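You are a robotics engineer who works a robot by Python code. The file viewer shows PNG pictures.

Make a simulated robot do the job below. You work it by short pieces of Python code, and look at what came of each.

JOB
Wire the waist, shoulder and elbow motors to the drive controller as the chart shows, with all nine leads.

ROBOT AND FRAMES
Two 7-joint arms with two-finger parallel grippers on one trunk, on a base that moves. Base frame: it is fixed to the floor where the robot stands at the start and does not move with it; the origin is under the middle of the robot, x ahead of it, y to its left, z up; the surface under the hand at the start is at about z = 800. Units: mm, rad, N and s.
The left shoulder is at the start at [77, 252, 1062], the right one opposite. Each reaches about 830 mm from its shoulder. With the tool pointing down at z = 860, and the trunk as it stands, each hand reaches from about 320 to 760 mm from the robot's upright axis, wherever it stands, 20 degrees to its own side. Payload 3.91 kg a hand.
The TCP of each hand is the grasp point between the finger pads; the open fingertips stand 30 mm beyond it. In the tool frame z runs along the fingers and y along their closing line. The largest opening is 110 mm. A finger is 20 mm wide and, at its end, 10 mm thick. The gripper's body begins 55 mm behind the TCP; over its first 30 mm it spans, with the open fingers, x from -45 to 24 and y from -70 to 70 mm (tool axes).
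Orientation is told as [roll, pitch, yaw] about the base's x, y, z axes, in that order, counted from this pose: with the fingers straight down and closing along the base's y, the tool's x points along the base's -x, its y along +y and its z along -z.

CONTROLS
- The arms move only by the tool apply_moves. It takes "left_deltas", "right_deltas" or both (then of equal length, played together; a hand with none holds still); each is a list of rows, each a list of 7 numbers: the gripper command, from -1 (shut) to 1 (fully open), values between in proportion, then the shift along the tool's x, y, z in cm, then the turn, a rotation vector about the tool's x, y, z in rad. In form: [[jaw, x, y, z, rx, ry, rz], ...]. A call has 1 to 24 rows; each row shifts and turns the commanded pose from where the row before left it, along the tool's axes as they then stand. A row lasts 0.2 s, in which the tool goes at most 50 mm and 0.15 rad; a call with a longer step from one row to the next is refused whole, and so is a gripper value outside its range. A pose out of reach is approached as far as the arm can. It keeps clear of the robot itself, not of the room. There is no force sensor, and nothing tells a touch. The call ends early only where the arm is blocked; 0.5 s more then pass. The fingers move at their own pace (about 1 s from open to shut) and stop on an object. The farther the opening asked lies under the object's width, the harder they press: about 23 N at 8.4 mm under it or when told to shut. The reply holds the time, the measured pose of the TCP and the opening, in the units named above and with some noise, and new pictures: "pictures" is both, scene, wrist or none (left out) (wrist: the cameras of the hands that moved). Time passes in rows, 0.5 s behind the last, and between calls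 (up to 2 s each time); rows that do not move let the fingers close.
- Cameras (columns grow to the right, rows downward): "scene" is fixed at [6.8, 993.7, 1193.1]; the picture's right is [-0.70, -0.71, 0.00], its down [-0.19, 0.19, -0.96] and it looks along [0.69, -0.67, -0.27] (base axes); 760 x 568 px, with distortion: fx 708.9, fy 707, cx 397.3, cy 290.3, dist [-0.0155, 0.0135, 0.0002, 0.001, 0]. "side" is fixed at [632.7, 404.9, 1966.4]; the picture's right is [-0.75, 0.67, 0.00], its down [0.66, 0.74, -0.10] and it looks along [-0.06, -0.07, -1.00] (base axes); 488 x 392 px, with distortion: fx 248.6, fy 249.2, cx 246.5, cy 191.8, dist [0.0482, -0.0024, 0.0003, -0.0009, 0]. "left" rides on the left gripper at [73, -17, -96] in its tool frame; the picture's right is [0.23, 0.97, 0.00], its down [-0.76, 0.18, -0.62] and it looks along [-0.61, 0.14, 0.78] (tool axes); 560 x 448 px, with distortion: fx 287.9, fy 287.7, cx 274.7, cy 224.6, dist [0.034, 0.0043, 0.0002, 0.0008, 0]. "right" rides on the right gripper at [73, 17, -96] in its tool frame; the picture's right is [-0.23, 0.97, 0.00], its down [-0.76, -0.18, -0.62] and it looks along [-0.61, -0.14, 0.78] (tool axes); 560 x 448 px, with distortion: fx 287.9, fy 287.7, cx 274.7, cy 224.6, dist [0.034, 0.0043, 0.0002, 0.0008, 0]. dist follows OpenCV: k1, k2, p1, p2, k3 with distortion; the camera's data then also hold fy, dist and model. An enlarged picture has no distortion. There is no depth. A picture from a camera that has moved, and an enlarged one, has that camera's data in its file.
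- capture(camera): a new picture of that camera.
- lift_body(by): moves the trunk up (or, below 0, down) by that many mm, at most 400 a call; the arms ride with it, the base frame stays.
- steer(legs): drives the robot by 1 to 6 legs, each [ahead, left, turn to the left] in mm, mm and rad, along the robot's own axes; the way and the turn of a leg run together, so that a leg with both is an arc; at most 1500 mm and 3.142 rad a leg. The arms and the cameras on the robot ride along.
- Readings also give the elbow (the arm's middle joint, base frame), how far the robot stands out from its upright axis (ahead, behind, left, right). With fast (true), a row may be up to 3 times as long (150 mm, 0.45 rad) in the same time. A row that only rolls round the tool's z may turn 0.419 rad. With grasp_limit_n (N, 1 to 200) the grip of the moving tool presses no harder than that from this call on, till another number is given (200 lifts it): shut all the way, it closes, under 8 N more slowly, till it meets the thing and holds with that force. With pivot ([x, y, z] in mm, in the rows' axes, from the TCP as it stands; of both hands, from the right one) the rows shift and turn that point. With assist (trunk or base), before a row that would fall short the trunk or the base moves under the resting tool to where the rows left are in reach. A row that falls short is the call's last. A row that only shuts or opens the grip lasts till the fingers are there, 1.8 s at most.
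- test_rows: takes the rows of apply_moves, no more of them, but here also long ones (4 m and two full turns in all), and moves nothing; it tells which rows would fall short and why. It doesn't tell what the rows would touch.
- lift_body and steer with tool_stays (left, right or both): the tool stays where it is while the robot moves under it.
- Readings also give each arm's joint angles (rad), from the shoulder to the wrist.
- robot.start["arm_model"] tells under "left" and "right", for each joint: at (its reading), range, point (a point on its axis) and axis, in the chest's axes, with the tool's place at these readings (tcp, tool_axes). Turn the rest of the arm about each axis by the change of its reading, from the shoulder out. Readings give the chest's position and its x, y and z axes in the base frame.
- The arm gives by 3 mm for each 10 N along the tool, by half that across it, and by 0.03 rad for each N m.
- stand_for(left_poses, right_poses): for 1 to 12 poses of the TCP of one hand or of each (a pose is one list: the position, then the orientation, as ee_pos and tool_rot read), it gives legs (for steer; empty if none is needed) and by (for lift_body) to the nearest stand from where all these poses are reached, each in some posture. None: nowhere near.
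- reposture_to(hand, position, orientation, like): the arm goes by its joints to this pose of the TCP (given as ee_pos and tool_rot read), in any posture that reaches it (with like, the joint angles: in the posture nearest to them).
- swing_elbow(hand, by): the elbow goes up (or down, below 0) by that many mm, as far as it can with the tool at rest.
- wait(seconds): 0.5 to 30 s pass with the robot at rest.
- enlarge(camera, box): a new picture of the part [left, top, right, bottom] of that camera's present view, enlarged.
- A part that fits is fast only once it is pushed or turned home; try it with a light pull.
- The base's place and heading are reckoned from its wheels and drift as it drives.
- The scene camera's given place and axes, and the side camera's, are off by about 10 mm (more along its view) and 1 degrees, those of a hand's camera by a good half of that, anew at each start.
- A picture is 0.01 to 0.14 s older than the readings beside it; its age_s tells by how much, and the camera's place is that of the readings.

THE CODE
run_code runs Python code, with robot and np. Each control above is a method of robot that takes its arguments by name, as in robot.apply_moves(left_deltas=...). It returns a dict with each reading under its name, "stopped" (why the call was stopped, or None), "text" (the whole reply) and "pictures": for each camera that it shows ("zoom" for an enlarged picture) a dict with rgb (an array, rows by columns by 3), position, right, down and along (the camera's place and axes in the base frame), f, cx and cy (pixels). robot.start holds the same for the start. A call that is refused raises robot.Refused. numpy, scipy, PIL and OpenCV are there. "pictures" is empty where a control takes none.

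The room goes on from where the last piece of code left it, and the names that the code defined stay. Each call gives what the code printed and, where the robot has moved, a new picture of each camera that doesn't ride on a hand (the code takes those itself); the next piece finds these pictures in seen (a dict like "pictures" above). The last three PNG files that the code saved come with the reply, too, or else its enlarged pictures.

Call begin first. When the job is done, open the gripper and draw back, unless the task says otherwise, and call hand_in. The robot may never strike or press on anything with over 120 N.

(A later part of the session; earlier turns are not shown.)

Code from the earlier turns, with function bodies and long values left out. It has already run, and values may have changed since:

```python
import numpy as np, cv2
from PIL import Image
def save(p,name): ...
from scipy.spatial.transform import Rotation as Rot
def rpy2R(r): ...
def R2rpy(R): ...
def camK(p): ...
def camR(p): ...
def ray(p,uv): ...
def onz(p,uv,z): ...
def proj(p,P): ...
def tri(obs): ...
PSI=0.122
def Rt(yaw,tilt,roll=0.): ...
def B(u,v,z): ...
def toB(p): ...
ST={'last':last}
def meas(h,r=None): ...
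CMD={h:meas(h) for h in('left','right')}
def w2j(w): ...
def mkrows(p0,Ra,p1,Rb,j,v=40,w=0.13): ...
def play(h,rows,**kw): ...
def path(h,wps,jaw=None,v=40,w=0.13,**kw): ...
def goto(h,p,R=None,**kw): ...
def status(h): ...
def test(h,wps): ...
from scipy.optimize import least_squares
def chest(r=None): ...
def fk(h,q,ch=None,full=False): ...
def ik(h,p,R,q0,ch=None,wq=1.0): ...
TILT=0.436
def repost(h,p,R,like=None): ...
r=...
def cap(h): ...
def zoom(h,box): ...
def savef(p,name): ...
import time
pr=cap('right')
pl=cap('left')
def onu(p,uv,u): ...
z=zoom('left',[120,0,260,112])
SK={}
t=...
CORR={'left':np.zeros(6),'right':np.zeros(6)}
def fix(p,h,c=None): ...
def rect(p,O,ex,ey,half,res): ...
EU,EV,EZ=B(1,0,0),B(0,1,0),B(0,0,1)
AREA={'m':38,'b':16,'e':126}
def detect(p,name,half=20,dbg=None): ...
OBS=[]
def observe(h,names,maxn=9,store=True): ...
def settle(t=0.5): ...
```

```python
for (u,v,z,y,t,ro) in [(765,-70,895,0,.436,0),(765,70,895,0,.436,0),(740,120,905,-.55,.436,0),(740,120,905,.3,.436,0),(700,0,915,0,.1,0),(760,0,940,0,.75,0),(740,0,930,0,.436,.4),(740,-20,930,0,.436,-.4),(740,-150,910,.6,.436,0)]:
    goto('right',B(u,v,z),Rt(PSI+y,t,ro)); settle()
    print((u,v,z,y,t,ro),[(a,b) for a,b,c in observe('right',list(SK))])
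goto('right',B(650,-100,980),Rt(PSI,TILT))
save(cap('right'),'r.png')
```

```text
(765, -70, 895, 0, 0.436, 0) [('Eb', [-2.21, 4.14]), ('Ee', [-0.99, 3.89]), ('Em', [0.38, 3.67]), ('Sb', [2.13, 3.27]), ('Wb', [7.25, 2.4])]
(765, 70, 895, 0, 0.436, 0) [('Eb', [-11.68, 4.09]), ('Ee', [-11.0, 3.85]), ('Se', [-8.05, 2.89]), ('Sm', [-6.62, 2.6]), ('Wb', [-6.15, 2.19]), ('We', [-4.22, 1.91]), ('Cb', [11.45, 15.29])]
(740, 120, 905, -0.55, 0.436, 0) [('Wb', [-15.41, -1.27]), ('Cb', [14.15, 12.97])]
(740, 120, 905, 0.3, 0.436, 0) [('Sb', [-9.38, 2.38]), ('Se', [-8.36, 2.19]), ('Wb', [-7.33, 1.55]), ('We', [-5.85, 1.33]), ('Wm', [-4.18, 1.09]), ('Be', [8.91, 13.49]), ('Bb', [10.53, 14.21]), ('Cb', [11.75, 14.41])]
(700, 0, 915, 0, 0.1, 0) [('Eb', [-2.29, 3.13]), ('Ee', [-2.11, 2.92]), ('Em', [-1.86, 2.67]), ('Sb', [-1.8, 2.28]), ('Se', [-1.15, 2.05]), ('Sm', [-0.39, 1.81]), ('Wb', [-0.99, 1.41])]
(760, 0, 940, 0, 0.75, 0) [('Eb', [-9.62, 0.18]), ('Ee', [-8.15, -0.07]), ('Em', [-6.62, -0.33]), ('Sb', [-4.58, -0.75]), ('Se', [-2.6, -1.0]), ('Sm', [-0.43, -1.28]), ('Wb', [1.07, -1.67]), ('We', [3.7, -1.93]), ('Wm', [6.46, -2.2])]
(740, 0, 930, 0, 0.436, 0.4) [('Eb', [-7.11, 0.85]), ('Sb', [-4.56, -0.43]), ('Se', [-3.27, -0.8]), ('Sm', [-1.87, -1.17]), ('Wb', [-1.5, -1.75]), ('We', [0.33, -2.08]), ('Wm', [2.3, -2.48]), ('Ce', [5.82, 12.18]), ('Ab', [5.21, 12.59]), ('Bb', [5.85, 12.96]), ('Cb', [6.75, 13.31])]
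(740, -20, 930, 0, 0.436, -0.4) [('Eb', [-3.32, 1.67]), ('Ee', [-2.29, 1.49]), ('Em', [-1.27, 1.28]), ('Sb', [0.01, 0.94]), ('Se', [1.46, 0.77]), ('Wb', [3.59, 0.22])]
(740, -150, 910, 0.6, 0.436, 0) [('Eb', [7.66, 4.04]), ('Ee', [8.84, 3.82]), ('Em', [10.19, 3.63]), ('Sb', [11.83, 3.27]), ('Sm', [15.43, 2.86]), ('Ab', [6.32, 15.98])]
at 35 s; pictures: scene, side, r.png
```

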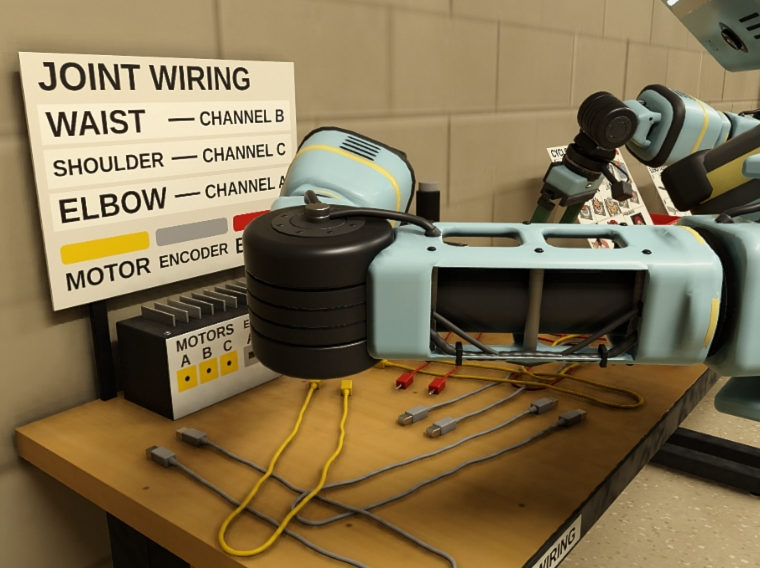

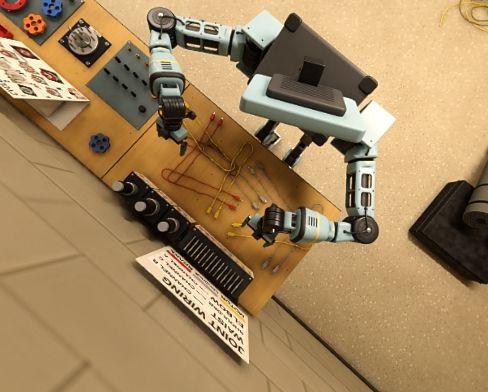

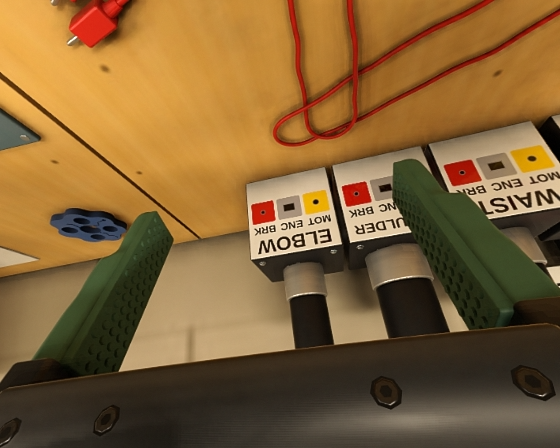

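```python
for (u,v,z,y,t,ro) in [(745,430,895,0,.436,0),(745,270,895,0,.436,0),(725,230,905,.55,.436,0),(735,230,905,-.35,.436,0),(690,350,915,0,.1,0),(740,350,940,0,.75,0),(720,350,930,0,.436,.4),(720,380,930,0,.436,-.4),(720,500,910,-.6,.436,0)]:
    goto('left',B(u,v,z),Rt(PSI+y,t,ro)); settle()
    print((u,v,z,y,t,ro),[(a,b) for a,b,c in observe('left',list(SK))])
goto('left',B(650,450,980),Rt(PSI,TILT))
save(cap('left'),'l.png')
def BA(obs,hands=('left','right')):
    names=sorted({o[1] for o in obs})
    def f(x):
        res=[]
        for h,nm,p,uv in obs:
            c=x[6*hands.index(h):][:6]; X=x[6*len(hands)+3*names.index(nm):][:3]
            q=fix(p,h,c); C=(X-q['position'])@camR(q)
            res+= [C[0]-(uv[0]-p['cx'])/p['f']*C[2], C[1]-(uv[1]-p['cy'])/p['f']*C[2]]
        pri=[]
        for i in range(len(hands)): pri+=list(x[6*i:6*i+3]*0.02)+list(x[6*i+3:6*i+6]*10)
        for i,nm in enumerate(names): pri+=list((x[6*len(hands)+3*i:][:3]-SK[nm])*0.005)
        return np.r_[res,pri]
    x0=np.r_[np.concatenate([CORR[h] for h in hands]),np.concatenate([SK[n] for n in names])]
    s=least_squares(f,x0,loss='soft_l1',f_scale=.3,x_scale=np.r_[np.tile([1,1,1,.004,.004,.004],len(hands)),np.ones(3*len(names))])
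    return s,names
s,names=BA(OBS)
res=s.fun[:2*len(OBS)].reshape(-1,2)
print(len(OBS),res.std(0),np.abs(res).max(0))
print(np.round(s.x[:12],4).tolist())
for i,n in enumerate(names): print(n,toB(s.x[12+3*i:][:3]),sum(o[1]==n for o in OBS))
```

```text
(745, 430, 895, 0, 0.436, 0) [('Am', [4.94, -1.48]), ('Bm', [5.18, -1.46]), ('Cm', [5.56, -1.51]), ('Ae', [4.85, -1.55]), ('Be', [5.43, -1.55])]
(745, 270, 895, 0, 0.436, 0) [('Am', [6.45, -0.25]), ('Bm', [6.68, -0.3]), ('Be', [6.93, -0.55]), ('Ce', [7.48, -0.63]), ('Ab', [7.03, -0.74]), ('Bb', [7.75, -0.82]), ('Cb', [8.51, -0.9])]
(725, 230, 905, 0.55, 0.436, 0) [('Wm', [-15.57, -12.55]), ('Am', [-1.44, 1.06]), ('Bm', [-0.68, 1.29]), ('Cm', [0.34, 1.47]), ('Ae', [0.46, 1.68]), ('Be', [1.52, 1.92]), ('Ce', [2.77, 2.09]), ('Ab', [3.13, 2.32]), ('Bb', [4.51, 2.55]), ('Cb', [6.0, 2.72])]
(735, 230, 905, -0.35, 0.436, 0) [('Ae', [8.95, 0.59]), ('Be', [9.08, 0.41]), ('Ab', [8.53, -0.12]), ('Bb', [8.95, -0.27]), ('Cb', [9.45, -0.47])]
(690, 350, 915, 0, 0.1, 0) []
(740, 350, 940, 0, 0.75, 0) [('Am', [5.74, -0.4]), ('Bm', [5.93, -0.41]), ('Cm', [6.26, -0.45]), ('Ae', [5.55, -0.49]), ('Be', [6.07, -0.46]), ('Ce', [6.69, -0.54]), ('Ab', [6.34, -0.61]), ('Bb', [7.18, -0.62]), ('Cb', [8.07, -0.65])]
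(720, 350, 930, 0, 0.436, 0.4) [('Am', [6.3, -4.03]), ('Bm', [6.26, -3.87]), ('Cm', [6.43, -3.75]), ('Ae', [5.58, -3.64]), ('Be', [5.99, -3.46]), ('Ce', [6.58, -3.32])]
(720, 380, 930, 0, 0.436, -0.4) [('Cm', [5.32, 1.3]), ('Ae', [4.56, 1.08]), ('Be', [4.97, 0.94]), ('Ce', [5.42, 0.75]), ('Ab', [4.73, 0.49]), ('Bb', [5.32, 0.36]), ('Cb', [5.88, 0.17])]
(720, 500, 910, -0.6, 0.436, 0) [('Am', [4.04, -4.55]), ('Bm', [4.11, -4.74]), ('Cm', [4.23, -4.93]), ('Ae', [3.24, -5.16]), ('Be', [3.61, -5.31]), ('Ce', [3.96, -5.54]), ('Ab', [3.25, -5.79]), ('Bb', [3.87, -5.94]), ('Cb', [4.51, -6.13])]
133 [0.34 0.49] [1.17 1.11]
[8.0264, 1.7673, 3.3065, -0.0126, -0.0034, -0.0093, 3.1517, -10.0655, 5.6929, -0.001, -0.0038, 0.0014]
Ab [844.79 280.6  850.62] 8
Ae [843.62 386.89 850.49] 8
Am [842.05 493.09 850.51] 7
Bb [845.37 247.44 850.29] 8
Be [844.29 353.77 850.17] 10
Bm [842.65 460.13 850.42] 7
Cb [845.55 214.19 850.47] 11
Ce [844.62 320.47 850.24] 8
Cm [843.21 426.98 850.37] 7
Eb [ 849.56 -141.56  851.07] 8
Ee [ 849.17 -108.51  851.06] 7
Em [848.53 -75.59 851.13] 6
Sb [847.83 -27.85 851.16] 8
Se [847.77   5.   850.94] 7
Sm [847.16  37.89 851.31] 6
Wb [846.52  85.56 851.04] 8
We [846.69 118.54 850.82] 4
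Wm [845.45 150.96 851.24] 5
at 53 s; pictures: scene, side, l.png
```

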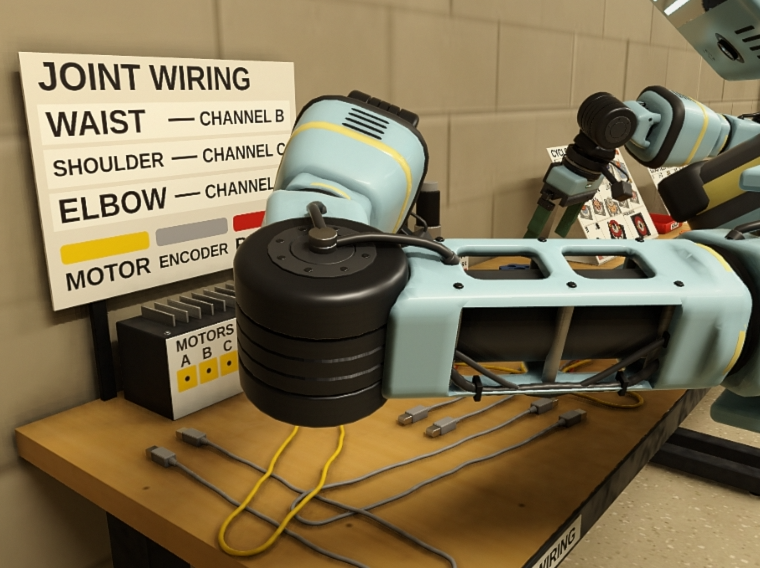

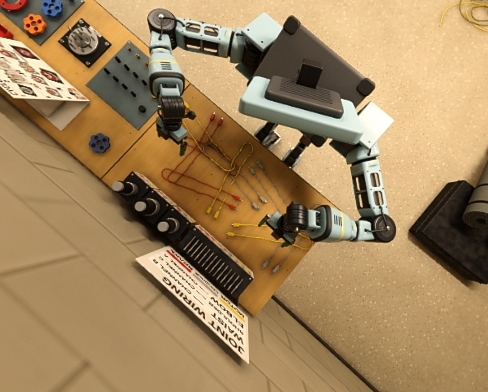

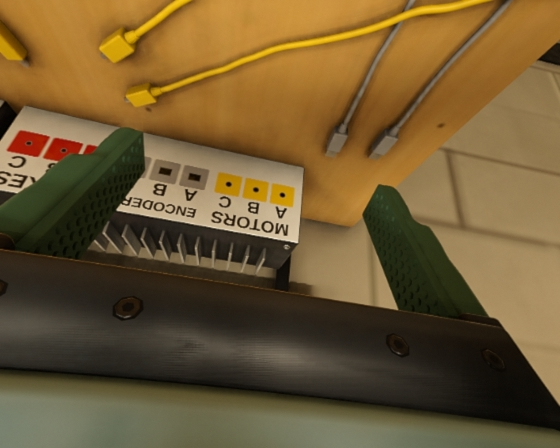

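```python
CORR['left']=s.x[:6].copy();CORR['right']=s.x[6:12].copy()
for i,n in enumerate(names): SK[n]=s.x[12+3*i:][:3].copy()
A=np.array([SK[n] for n in names]); k=np.polyfit(A[:,1],A[:,0],1); PSI=float(-np.arctan(k[0])); print(PSI)
EU,EV,EZ=B(1,0,0),B(0,1,0),B(0,0,1)
print(toB(A).T)
# per view residuals
views={}
for o,rr in zip(OBS,res): views.setdefault((o[0],tuple(np.round(o[2]['position']/3))),[]).append(rr)
for k_,v_ in views.items(): print(k_[0],len(v_),np.mean(v_,0),np.std(v_,0))
# nominal camera in tool
settle()
NOM={}
for h in('left','right'):
    p=cap(h); tp,tR=meas(h); NOM[h]=(tR.T@(p['position']-tp),tR.T@camR(p)); print(NOM[h][0],np.round(NOM[h][1].T,4).tolist())
    p=robot.start['pictures'].get(h)
def toolcam(z,h):
    q=dict(z); q['position']=NOM[h][0]; q['right'],q['down'],q['along']=NOM[h][1].T; return fix(q,h)
def mark(p,pts,col=(0,255,255),img=None,r=2):
    im=np.ascontiguousarray(p['rgb'].copy()) if img is None else img
    for uv in proj(p,pts):
        if np.abs(uv).max()<5000: cv2.circle(im,(int(round(uv[0]*16)),int(round(uv[1]*16))),r*16,col,1,cv2.LINE_AA,4)
    return im
ims=[]
for h,boxes in(('left',([80,110,173,185],[340,170,433,245])),('right',([100,195,193,270],[370,145,463,220]))):
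    row=[]
    for b in boxes:
        z=toolcam(zoom(h,b),h)
        pts=[[x,y,zz] for x in(-10,10) for y in(-65,-55,55,65) for zz in(30,20,10,0)]
        row.append(mark(z,pts)[:440])
    ims.append(np.hstack(row))
Image.fromarray(np.vstack(ims)).save('f.png')
```

```text
0.13286721579593314
[[ 847.79  847.78  847.36  848.    848.09  847.6   847.83  848.05  847.8   847.97  847.94  847.66  847.48  847.77  847.52  847.4   847.92  847.04]
 [ 271.4   377.7   483.91  238.24  344.57  450.95  204.99  311.27  417.79 -150.79 -117.73  -84.8   -37.06   -4.22   28.68   76.36  109.33  141.76]
 [ 850.62  850.49  850.51  850.29  850.17  850.42  850.47  850.24  850.37  851.07  851.06  851.13  851.16  850.94  851.31  851.04  850.82  851.24]]
right 7 [-0.23 -0.02] [0.06 0.16]
left 7 [ 0.24 -0.17] [0.06 0.05]
right 5 [-0.09 -0.89] [0.04 0.06]
right 7 [-0.11 -0.55] [0.13 0.12]
right 2 [0.39 0.69] [0.09 0.17]
right 8 [-0.02  0.63] [0.23 0.2 ]
right 7 [-0.06  0.12] [0.13 0.08]
right 9 [0.18 0.06] [0.12 0.16]
right 11 [ 0.17 -0.07] [0.18 0.14]
right 6 [-0.03  0.52] [0.08 0.18]
right 6 [-0.04 -0.46] [0.14 0.3 ]
left 5 [-0.85  0.34] [0.14 0.07]
left 7 [-0.79  0.57] [0.31 0.1 ]
left 10 [ 0.04 -0.2 ] [0.15 0.17]
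left 5 [-0.28 -0.47] [0.09 0.11]
left 9 [ 0.24 -0.85] [0.18 0.09]
left 6 [ 0.32 -0.09] [0.24 0.06]
left 7 [0.23 0.26] [0.1 0.1]
left 9 [-0.16  0.7 ] [0.17 0.23]
[ 71.06 -18.88 -96.95] [[0.2274, 0.9738, 0.0005], [-0.7627, 0.1785, -0.6217], [-0.6055, 0.141, 0.7833]]
[ 73.1   17.39 -94.71] [[-0.2261, 0.9741, 0.002], [-0.761, -0.1753, -0.6246], [-0.6081, -0.1427, 0.7809]]
at 54 s; pictures: scene, side, f.png
```

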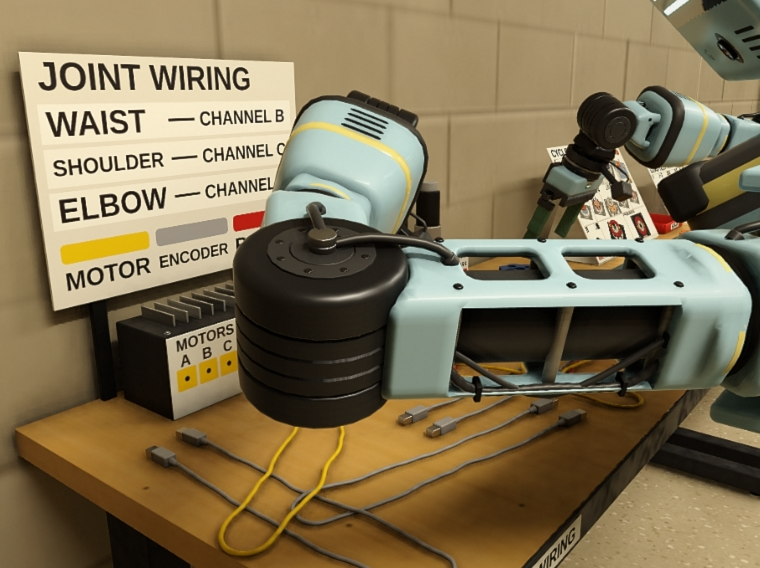

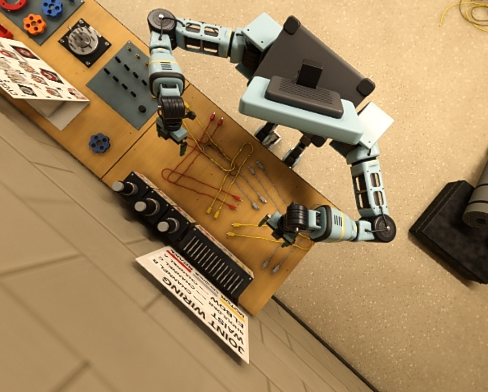

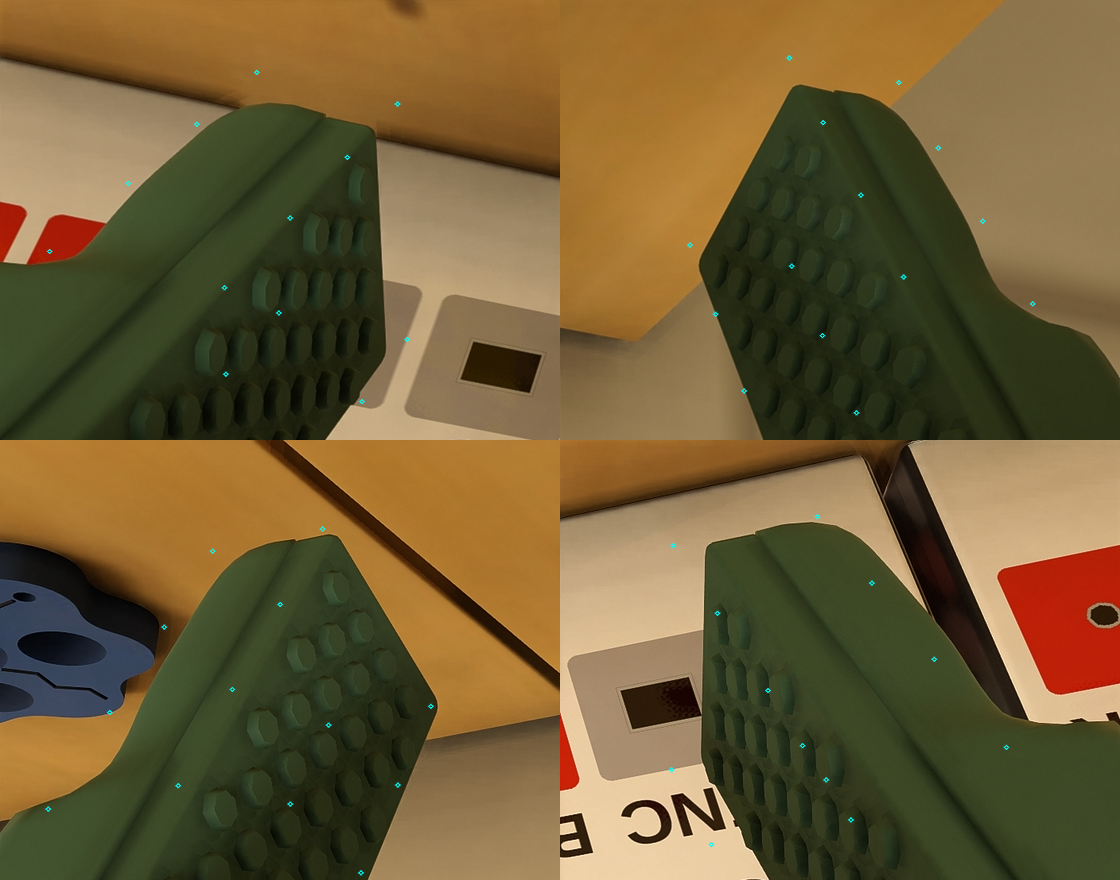

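```python
for h,sg in(('left',1),('right',-1)):
    M=np.array([[sg*.2268,.9739,0],[-.762,sg*.177,-.623],[-.607,sg*.142,.782]]).T;u_,s_,vt=np.linalg.svd(M)
    NOM[h]=(np.array([73.,-17*sg,-96]),u_@vt)
def pose_from_cam(p,h):
    R=camR(p)@NOM[h][1].T; return p['position']-R@NOM[h][0],R
def rv(Ra,Rb): return toB(Rot.from_matrix(Ra@Rb.T).as_rotvec()*1000)
h='right'
for d in [(0,0,0),(0,2,0),(0,2,2),(0,0,2),(0,0,0),(5,0,0),(0,0,0),(0,.5,0),(0,1,0),(0,1,.5),(0,1,1)]:
    goto(h,B(770,0,890)+B(*d),Rt(PSI,TILT)); r1=meas(h); settle(); p=cap(h); cp,cR=pose_from_cam(p,h); mp,mR=meas(h); pc,Rc=CMD[h]
    o=observe(h,['Se'],store=False)
    print(d,'read',toB(r1[0]-pc),toB(mp-pc),rv(mR,Rc),'cam',toB(cp-pc),rv(cR,Rc),'fk',toB(fk(h,ST['last'][h+'_joint angles'])[0]-pc),o[0][1] if o else None)
save(cap(h),'r.png')
```

```text
(0, 0, 0) read [-1.95  1.36  1.6 ] [-0.47  0.36  1.8 ] [ 4.52 -4.    0.25] cam [-0.61 -0.57  2.01] [ 5.11 -1.78 -1.17] fk [ 0.27 -0.87  1.49] [-0.15, -0.65]
(0, 2, 0) read [-0.86 -0.78  2.  ] [-0.96 -0.77  1.9 ] [ 4.52 -4.    0.25] cam [-0.41  0.11  1.48] [ 2.53 -3.89  0.85] fk [-0.66  0.48  1.65] [0.7, -0.75]
(0, 2, 2) read [-1.52  1.83  1.5 ] [-1.55  1.63  1.7 ] [ 4.52 -4.    0.25] cam [-1.54 -0.39  1.88] [ 4.48 -3.23  1.31] fk [-0.67  1.32  1.39] [-0.84, -0.27]
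(0, 0, 2) read [-1.26  1.27  1.4 ] [-1.26  1.27  1.3 ] [ 4.52 -4.    0.25] cam [0.08 0.85 0.69] [ 4.22 -5.19  0.98] fk [-0.27  0.4   0.25] [0.8, -0.66]
(0, 0, 0) read [-0.25 -0.98  0.8 ] [-0.25 -0.98  0.9 ] [ 2.71 -4.   -0.59] cam [-1.44  0.59  1.74] [ 3.23 -5.5  -0.04] fk [-0.2   0.32  0.27] [0.16, -0.23]
(5, 0, 0) read [-1.8  -0.84  2.1 ] [-1.97 -0.61  2.1 ] [ 4.52 -4.    0.25] cam [-1.13  0.99  1.36] [ 6.43 -4.24  0.24] fk [-0.66 -0.14  0.84] [1.3, -0.2]
(0, 0, 0) read [-0.63  0.68  2.  ] [-0.34  0.54  1.8 ] [ 5.43 -5.    1.68] cam [-0.55  0.73  1.98] [ 4.21 -5.05  0.89] fk [-0.41  0.74  0.89] [0.6, 0.34]
(0, 0.5, 0) read [-2.27  1.51  0.9 ] [-2.25  1.61  0.9 ] [ 3.62 -5.    0.83] cam [-0.63 -0.01  2.28] [ 3.49 -5.93 -1.02] fk [-0.9   0.82  0.83] [-0.6, 1.04]
(0, 1, 0) read [-2.25  1.11  1.  ] [-2.25  1.11  1.  ] [ 3.62 -5.    0.83] cam [-0.63 -0.52  2.28] [ 3.52 -5.93 -1.14] fk [-0.9   0.32  0.83] [-0.6, 1.0]
(0, 1, 0.5) read [-2.27  1.01  0.5 ] [-2.27  1.01  0.5 ] [ 3.62 -5.    0.83] cam [-0.63 -0.52  1.78] [ 3.52 -5.92 -1.19] fk [-0.9   0.32  0.33] [-0.6, 1.0]
(0, 1, 1) read [-2.27  1.01  0.  ] [-2.27  1.01  0.  ] [ 3.62 -5.    0.83] cam [-0.63 -0.52  1.28] [ 3.52 -5.92 -1.19] fk [-0.9   0.32 -0.17] [-0.6, 1.0]
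at 65 s; pictures: scene, side, r.png
```

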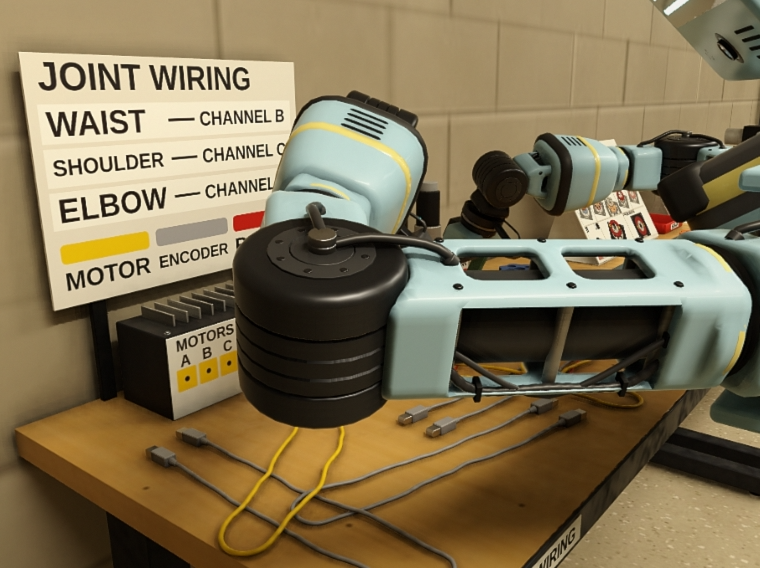

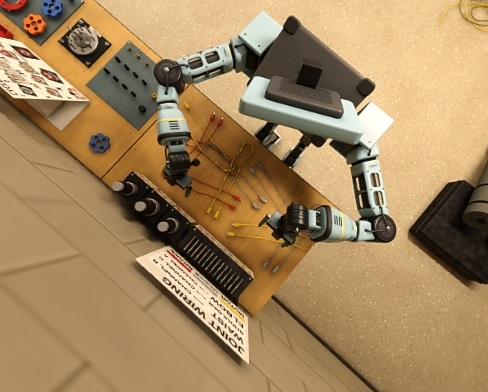

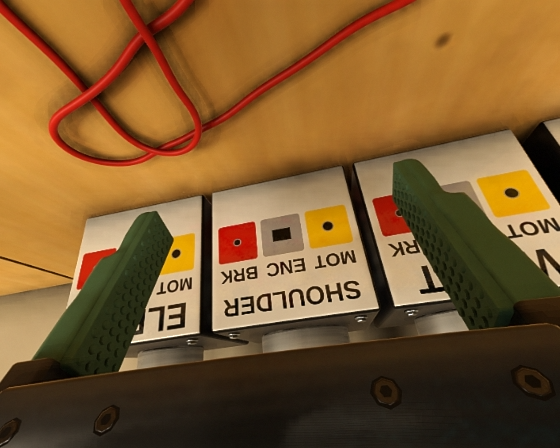

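```python
def grip(h,w,**kw):
    j=-1. if w<=0 else w2j(w)
    r=play(h,[[j,0,0,0,0,0,0]],**kw); return r[h+'_width']
goto('right',B(700,-20,940),Rt(PSI,TILT))
FZ={}
for w in(110,60,24):
    rows=[]
    for h in('left','right'):
        ww=grip(h,w); settle(); ww=ST['last'][h+'_width']; p=toolcam(cap(h),h); row=[]
        for sg in(-1,1):
            uv=proj(p,[[0,sg*ww/2,30]])[0]; z=zoom(h,[uv[0]-47,uv[1]-37,uv[0]+46,uv[1]+37]); FZ[(h,w,sg)]=(z,ww)
            row.append(mark(toolcam(z,h),[[x,sg*ww/2,30] for x in(-10,10)])[:440])
        rows.append(np.hstack(row)); print(h,w,ww)
    Image.fromarray(np.vstack(rows)).save(f'f{w}.png')
```

```text
left 110 110.0
right 110 109.9
left 60 59.8
right 60 59.7
left 24 23.8
right 24 24.1
at 73 s; pictures: scene, side, f110.png, f60.png, f24.png
```

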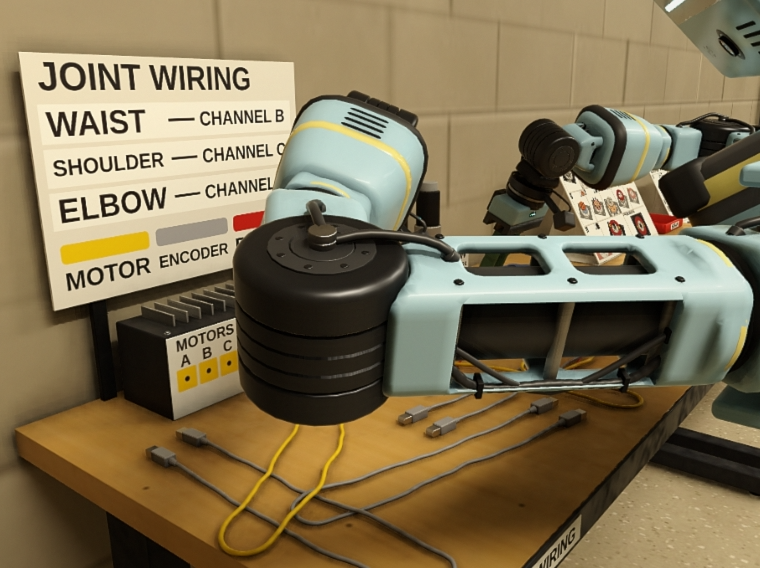

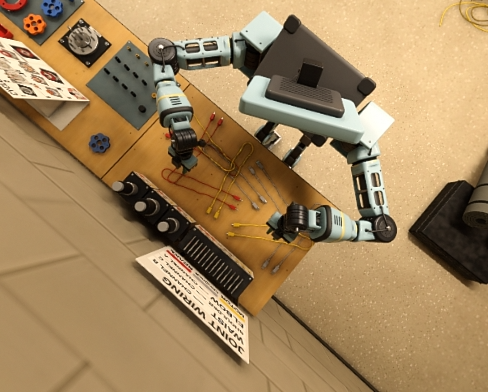

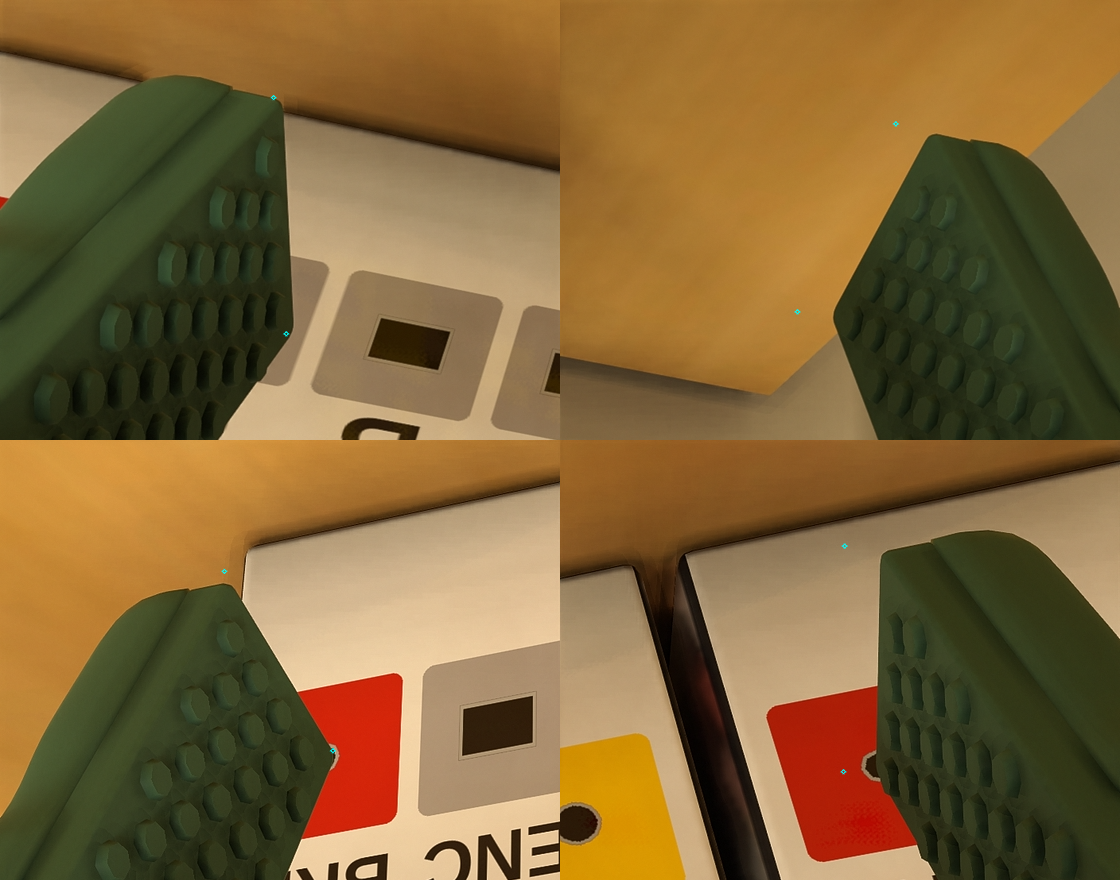

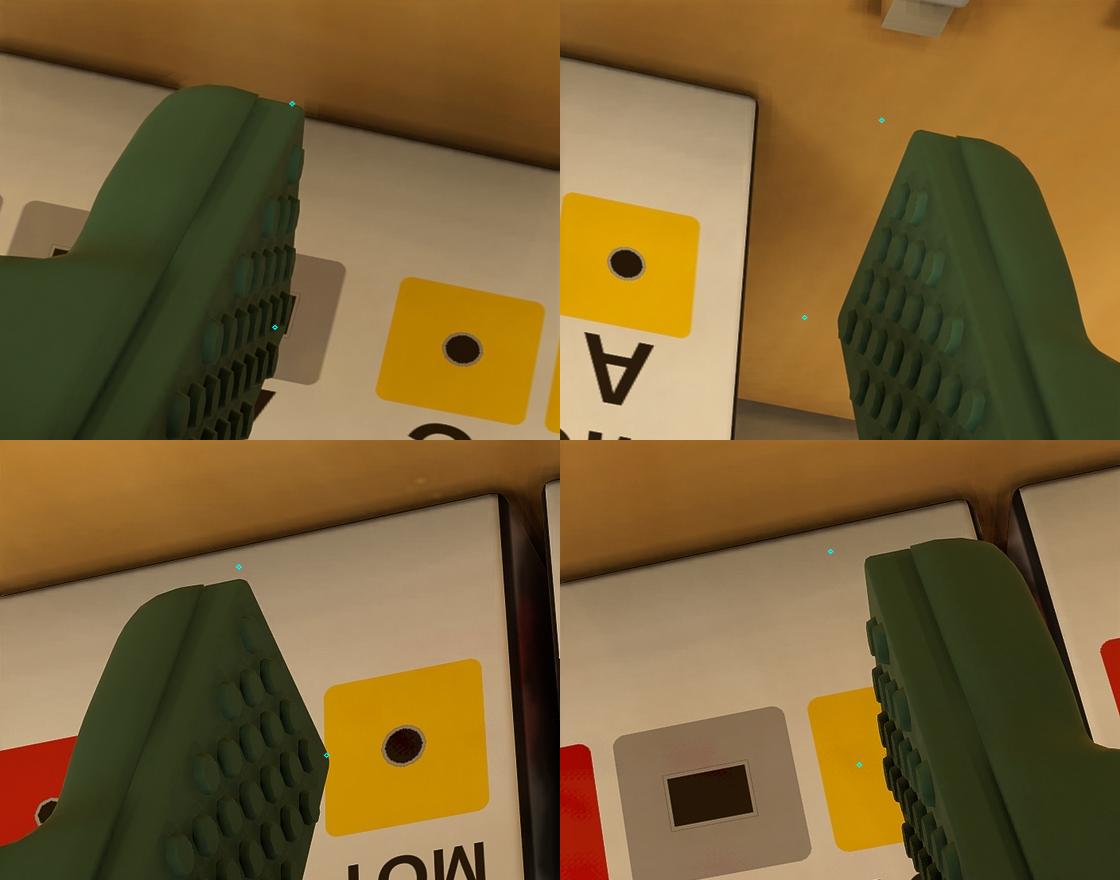

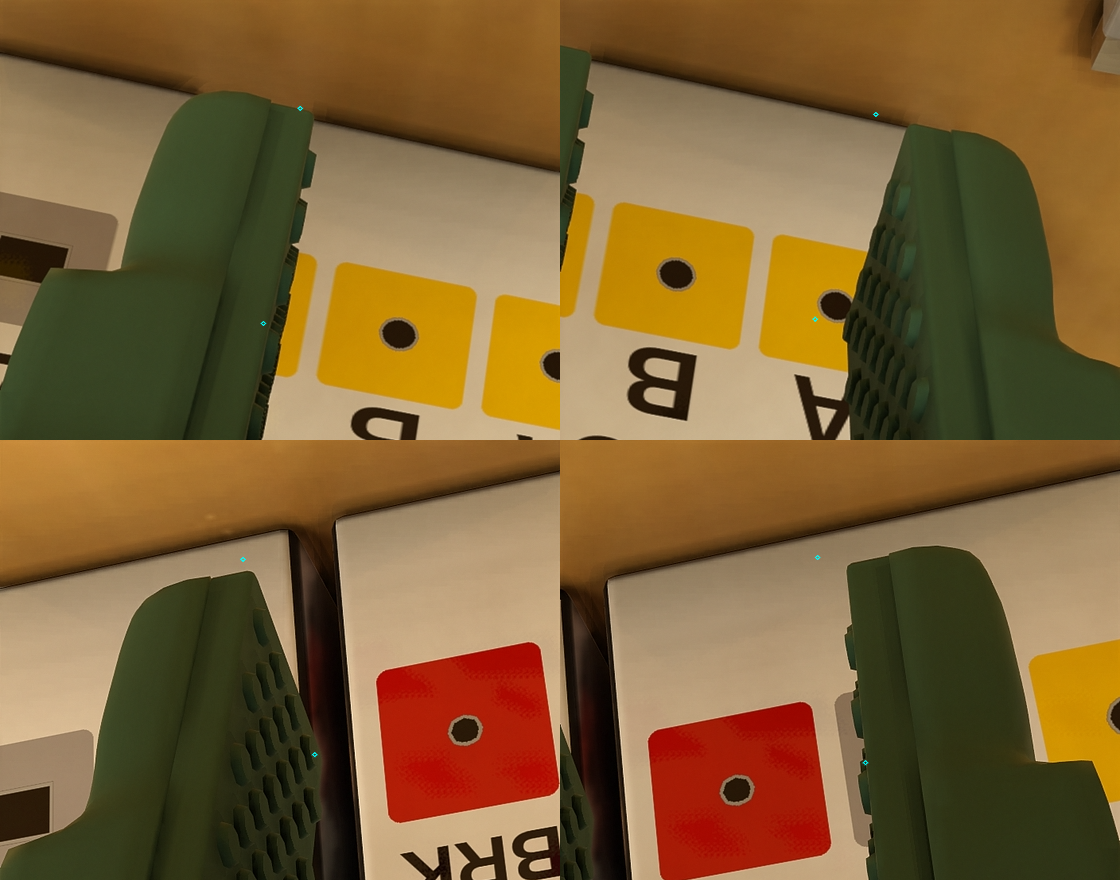

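```python
FC=[('left',110,-1,1,282,101),('left',110,-1,-1,293,331),('left',110,1,1,374,134),('left',110,1,-1,273,317),
('right',110,-1,1,232,145),('right',110,-1,-1,334,316),('right',110,1,1,322,111),('right',110,1,-1,318,323),
('left',60,-1,1,303,107),('left',60,1,1,356,130),('left',60,1,-1,278,322),('right',60,-1,1,246,139),('right',60,-1,-1,329,322),('right',60,1,1,306,117),
('left',24,-1,1,313,111),('left',24,1,1,348,124),('right',24,-1,1,252,131),('right',24,-1,-1,320,320),('right',24,1,1,288,123)]
vk=list(views); vid=[vk.index((o[0],tuple(np.round(o[2]['position']/3)))) for o in OBS]
oR=np.array([camR(o[2]) for o in OBS]);oP=np.array([o[2]['position'] for o in OBS]);oH=np.array([o[0]=='right' for o in OBS]).astype(int)
oN=np.array([names.index(o[1]) for o in OBS]);oX=np.array([(o[3]-[o[2]['cx'],o[2]['cy']])/o[2]['f'] for o in OBS]);vid=np.array(vid)
def f(x):
    c=x[:12].reshape(2,6);a,b,cz=x[12:15];u0,z0,ps,zs=x[15:19];vs=x[19:37];dv=x[37:].reshape(-1,6)
    X=np.c_[u0*np.cos(ps)-vs*np.sin(ps),u0*np.sin(ps)+vs*np.cos(ps),z0+zs*(vs-150)]
    R=Rot.from_rotvec(dv[vid,3:]).as_matrix()@oR
    P=oP+dv[vid,:3]+np.einsum('nij,nj->ni',R,c[oH,:3]); R=R@Rot.from_rotvec(c[oH,3:]).as_matrix()
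    C=np.einsum('nij,ni->nj',R,X[oN]-P); r1=(C[:,:2]-oX*C[:,2:])/.08
    r2=[]
    for h,w,sg,sx,px,py in FC:
        z,ww=FZ[(h,w,sg)];cc=c[int(h=='right')];Rn=NOM[h][1];Pp=NOM[h][0]+Rn@cc[:3];Rr=Rn@Rot.from_rotvec(cc[3:]).as_matrix()
        C_=(np.array([sx*a,sg*(ww/2+b),cz])-Pp)@Rr; r2+=[(C_[0]-(px-z['cx'])/z['f']*C_[2])/.25,(C_[1]-(py-z['cy'])/z['f']*C_[2])/.25]
    return np.r_[r1.ravel(),r2,(dv[:,:3]/.55).ravel(),(dv[:,3:]/.0014).ravel(),(a-10)/.7,(b-.8)/.7,(cz-29.6)/.6,zs/.002,(c[:,:3]/6).ravel(),(c[:,3:]/.009).ravel()]
x0=np.r_[CORR['left'],CORR['right'],10,.8,30,847.7,850.7,PSI,0,[toB(SK[n])[1] for n in names],np.zeros(6*len(vk))]
s2=least_squares(f,x0,x_scale='jac',loss='soft_l1',f_scale=2.)
x=s2.x; sd_=np.sqrt(np.diag(np.linalg.inv(s2.jac.T@s2.jac)))
print(np.round(x[:19],4).tolist());print(np.round(sd_[:19],4).tolist())
print(dict(zip(names,np.round(x[19:37],2).tolist())))
print(s2.fun[:2*len(OBS)].std()*.08,s2.fun[2*len(OBS):][:2*len(FC)].std()*.25,x[37:].reshape(-1,6).std(0)*[1,1,1,1e3,1e3,1e3])
```

```text
[5.6645, 1.962, 4.0597, -0.0106, -0.001, -0.0084, 1.3954, -10.121, 5.9449, -0.0009, -0.002, 0.0012, 9.6491, 0.8381, 29.2706, 847.7055, 850.5891, 0.1334, -0.0005]
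[0.2292, 0.3653, 0.4537, 0.0015, 0.0014, 0.0009, 0.2031, 0.3693, 0.4393, 0.0015, 0.0012, 0.0009, 0.0765, 0.1162, 0.4904, 0.4058, 0.4288, 0.0014, 0.0009]
{'Ab': 269.45, 'Ae': 375.44, 'Am': 481.43, 'Bb': 236.48, 'Be': 342.45, 'Bm': 448.41, 'Cb': 203.5, 'Ce': 309.47, 'Cm': 415.44, 'Eb': -152.48, 'Ee': -119.58, 'Em': -86.73, 'Sb': -38.92, 'Se': -6.0, 'Sm': 26.88, 'Wb': 74.73, 'We': 107.68, 'Wm': 140.61}
0.015547319586718131 0.1512300406556376 [0.36 0.32 0.55 0.76 0.62 0.58]
at 73 s; pictures: none, as the robot has not moved
```

```python
CORR['left']=x[:6].copy();CORR['right']=x[6:12].copy();PSI=float(x[17]);U0=float(x[15]);Z0=float(x[16])
EU,EV,EZ=B(1,0,0),B(0,1,0),B(0,0,1)
for n,v in zip(names,x[19:37]): SK[n]=B(U0,v,Z0+x[18]*(v-150))
grip('left',110);grip('right',110)
def fcap(h): return fix(cap(h),h)
def fzoom(h,box): return fix(zoom(h,box),h)
def ortho(p,uc,vc,hu,hv,res,z=806,grid=50):
    im,P=rect(p,B(uc,vc,z),-EV,-EU,(hv,hu),res); im=np.ascontiguousarray(im)
    if grid:
        for u in np.arange(np.ceil((uc-hu)/grid)*grid,uc+hu,grid):
            y=int(round((uc+hu-u)/res)); cv2.line(im,(0,y),(12,y),(0,0,255),1); cv2.putText(im,str(int(u)),(14,y+4),0,.4,(0,0,255),1,cv2.LINE_AA)
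        for v in np.arange(np.ceil((vc-hv)/grid)*grid,vc+hv,grid):
            xx=int(round((vc+hv-v)/res)); cv2.line(im,(xx,0),(xx,12),(0,0,255),1); cv2.putText(im,str(int(v)),(xx-12,24),0,.4,(0,0,255),1,cv2.LINE_AA)
    return im
print(test('right',[(B(640,0,1000),Rt(PSI,0)),(B(620,-50,1020),Rt(PSI,-.2))]))
goto('right',B(640,-30,1020),Rt(PSI,0)); goto('left',B(640,440,1020),Rt(PSI,0)); settle()
status('right');status('left')
pr=fcap('right');pl=fcap('left')
Image.fromarray(ortho(pr,600,0,270,330,.6)).save('r.png');Image.fromarray(ortho(pl,600,400,270,330,.6)).save('l.png')
```

```text
every row is in reach
right uvz [ 638.57  -30.11 1020.1 ] err [-1.43 -0.11  0.1 ] rot err [0.003, 0.0004, 0.0016] w 109.4 q [2.445, 0.698, -1.536, 1.649, 1.827, -1.777, 0.97] elb [ 443.73 -259.43 1139.8 ]
left uvz [ 640.01  438.46 1021.3 ] err [ 0.01 -1.54  1.3 ] rot err [-0.0011, 0.0009, -0.0044] w 109.9 q [2.34, 0.803, -1.382, 1.674, 1.752, -1.883, 0.923] elb [ 442.77  652.8  1112.4 ]
at 78 s; pictures: scene, side, r.png, l.png
```

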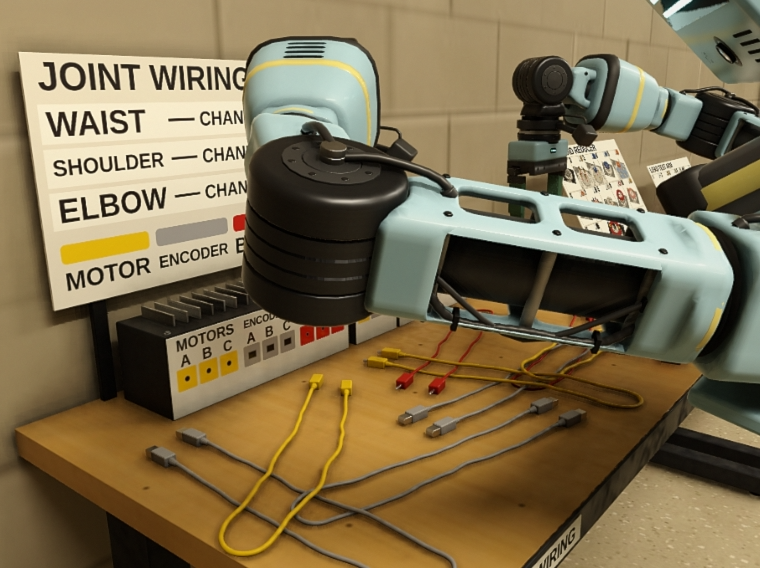

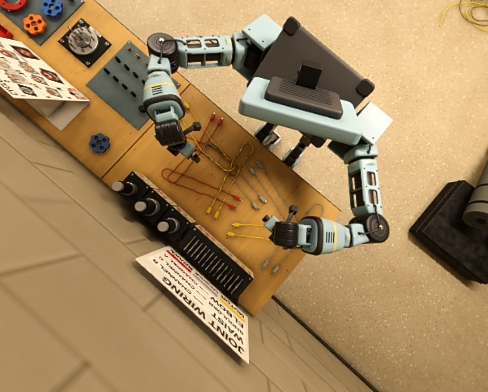

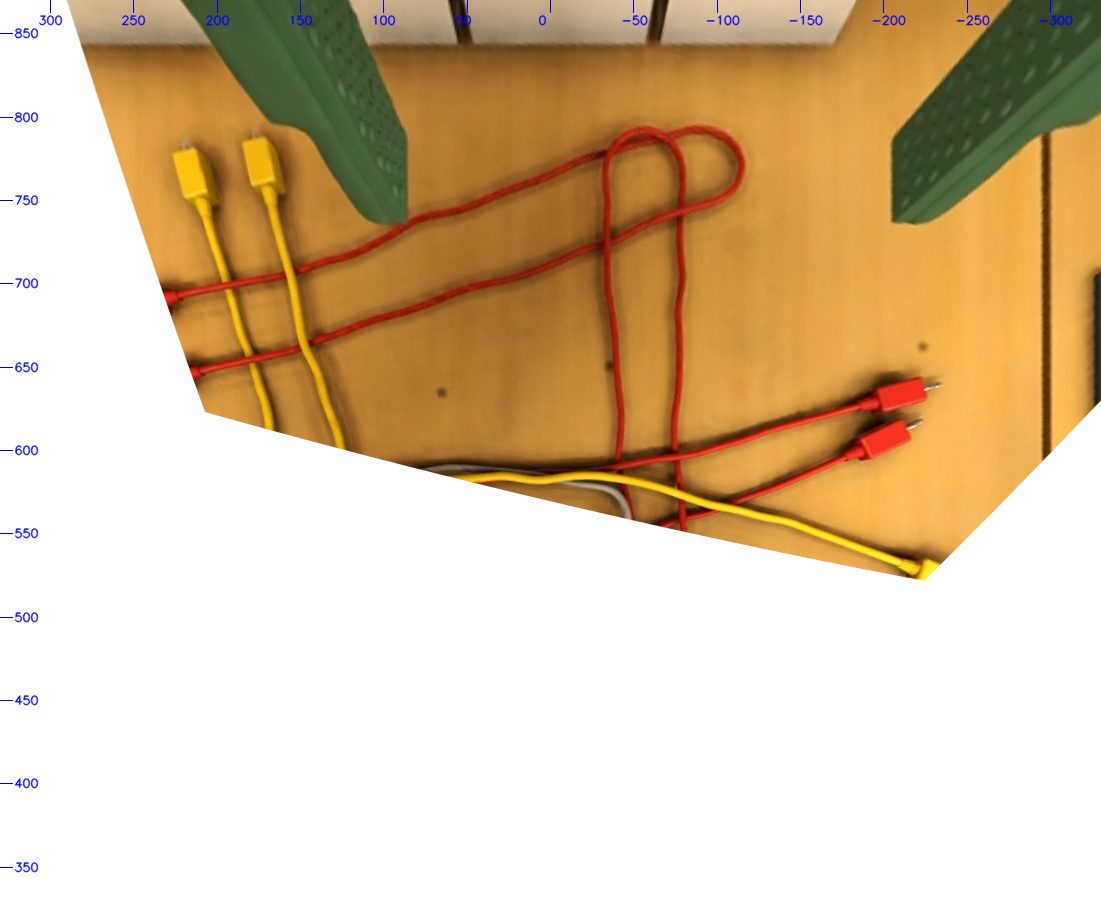

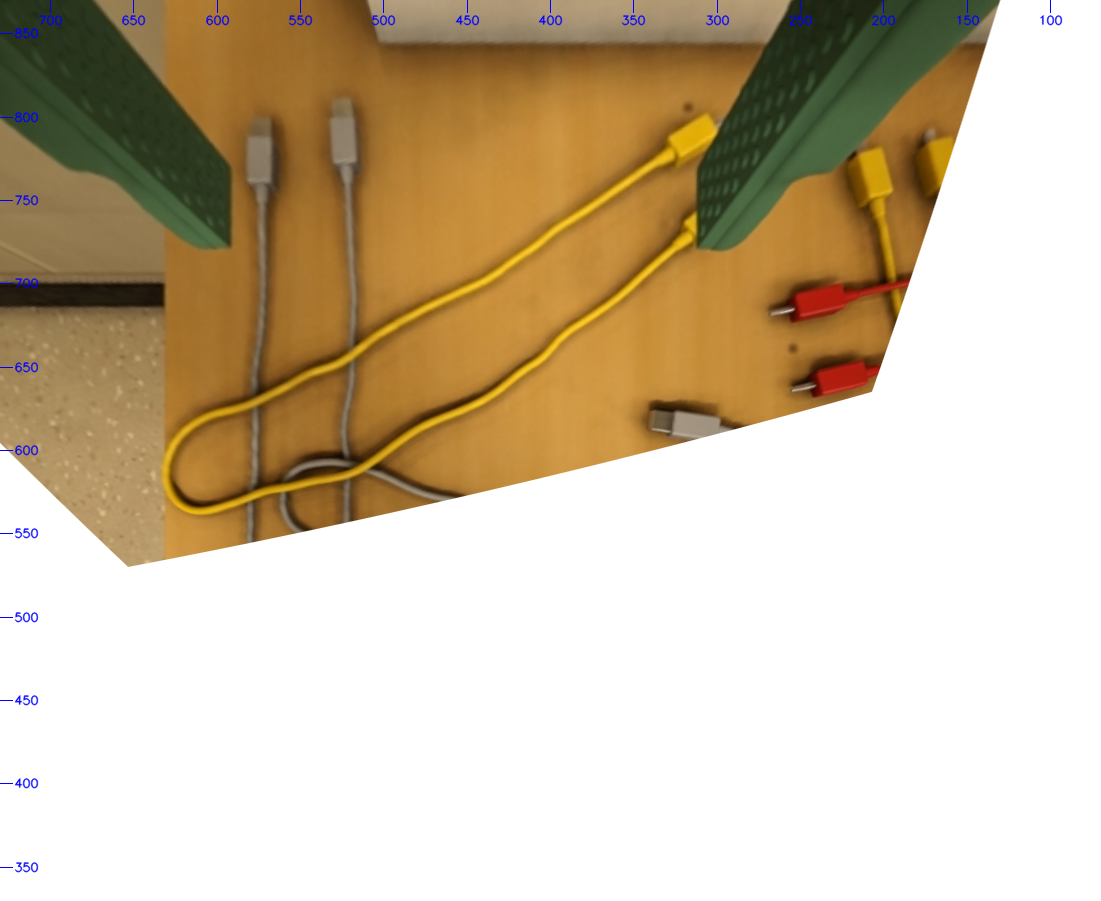

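```python
def selfmask(p,h,w=None):
    # mask of the picture's pixels not covered by own fingers/body
    w=ST['last'][h+'_width'] if w is None else w
    q=dict(p);t=toolcam(p['raw'],h) if 'raw' in p else None
    tc=toolcam(p,h); m=np.full(p['rgb'].shape[:2],255,np.uint8)
    for sg in(-1,1):
        pts=[[x_,sg*(w/2+y_),z_] for x_ in(-13,13) for y_,z_ in((-1,32),(13,32),(19,3),(-1,-55),(22,-55))]
        hull=cv2.convexHull(np.clip(proj(tc,pts),-5000,5000).astype(np.int32)); cv2.fillConvexPoly(m,hull,0)
    H,W=m.shape; yy,xx=np.mgrid[0:H,0:W]; o,v=ray(tc,np.c_[xx.ravel(),yy.ravel()][::1])
    t=(-55-o[2])/np.maximum(v[:,2],1e-6); xh=(o[0]+t*v[:,0]).reshape(H,W); m[xh<28]=0
    m[:2]=0;m[-2:]=0;m[:,:2]=0;m[:,-2:]=0
    return m
def shots(h,boxes=((0,0,280,224),(280,0,560,224),(140,100,420,324))):
    out=[]
    for b in boxes:
        z=fzoom(h,b); z['mask']=selfmask(z,h); out.append(z)
    return out
def mosaic(pics,uc,vc,hu,hv,res,z=805,grid=50):
    best=None
    for p in pics:
        im,P=rect(p,B(uc,vc,z),-EV,-EU,(hv,hu),res)
        q=dict(p);q['rgb']=np.repeat((255-p['mask'])[...,None],3,2); mk,_=rect(q,B(uc,vc,z),-EV,-EU,(hv,hu),res)
        d=np.linalg.norm(P-p['position'],axis=2); sc_=np.where(mk[...,0]<5,1/d**2*(p['position'][2]-z)/d,0)
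        if best is None: best=sc_;out=np.where((sc_>0)[...,None],im,255).astype(np.uint8)
        else: k=sc_>best;out[k]=im[k];best=np.maximum(best,sc_)
    im=np.ascontiguousarray(out)
    for u in np.arange(np.ceil((uc-hu)/grid)*grid,uc+hu,grid):
        y=int(round((uc+hu-u)/res)); cv2.line(im,(0,y),(12,y),(0,0,255),1); cv2.putText(im,str(int(u)),(14,y+4),0,.4,(0,0,255),1,cv2.LINE_AA)
        for v in np.arange(np.ceil((vc-hv)/grid)*grid,vc+hv,grid):
            xx=int(round((vc+hv-v)/res)); cv2.circle(im,(xx,y),1,(0,0,255),-1); cv2.line(im,(xx,0),(xx,12),(0,0,255),1); cv2.putText(im,str(int(v)),(xx-12,24),0,.4,(0,0,255),1,cv2.LINE_AA)
    return im
PICS=shots('right')+shots('left')
print(test('right',[(B(470,-130,1000),Rt(PSI,0)),(B(470,30,1000),None)]))
print(test('left',[(B(470,500,1000),Rt(PSI,0)),(B(470,290,1000),None)]))
```

```text
every row is in reach
every row is in reach
at 78 s; pictures: scene, side, 411_zoom.png, 412_zoom.png, 413_zoom.png
```

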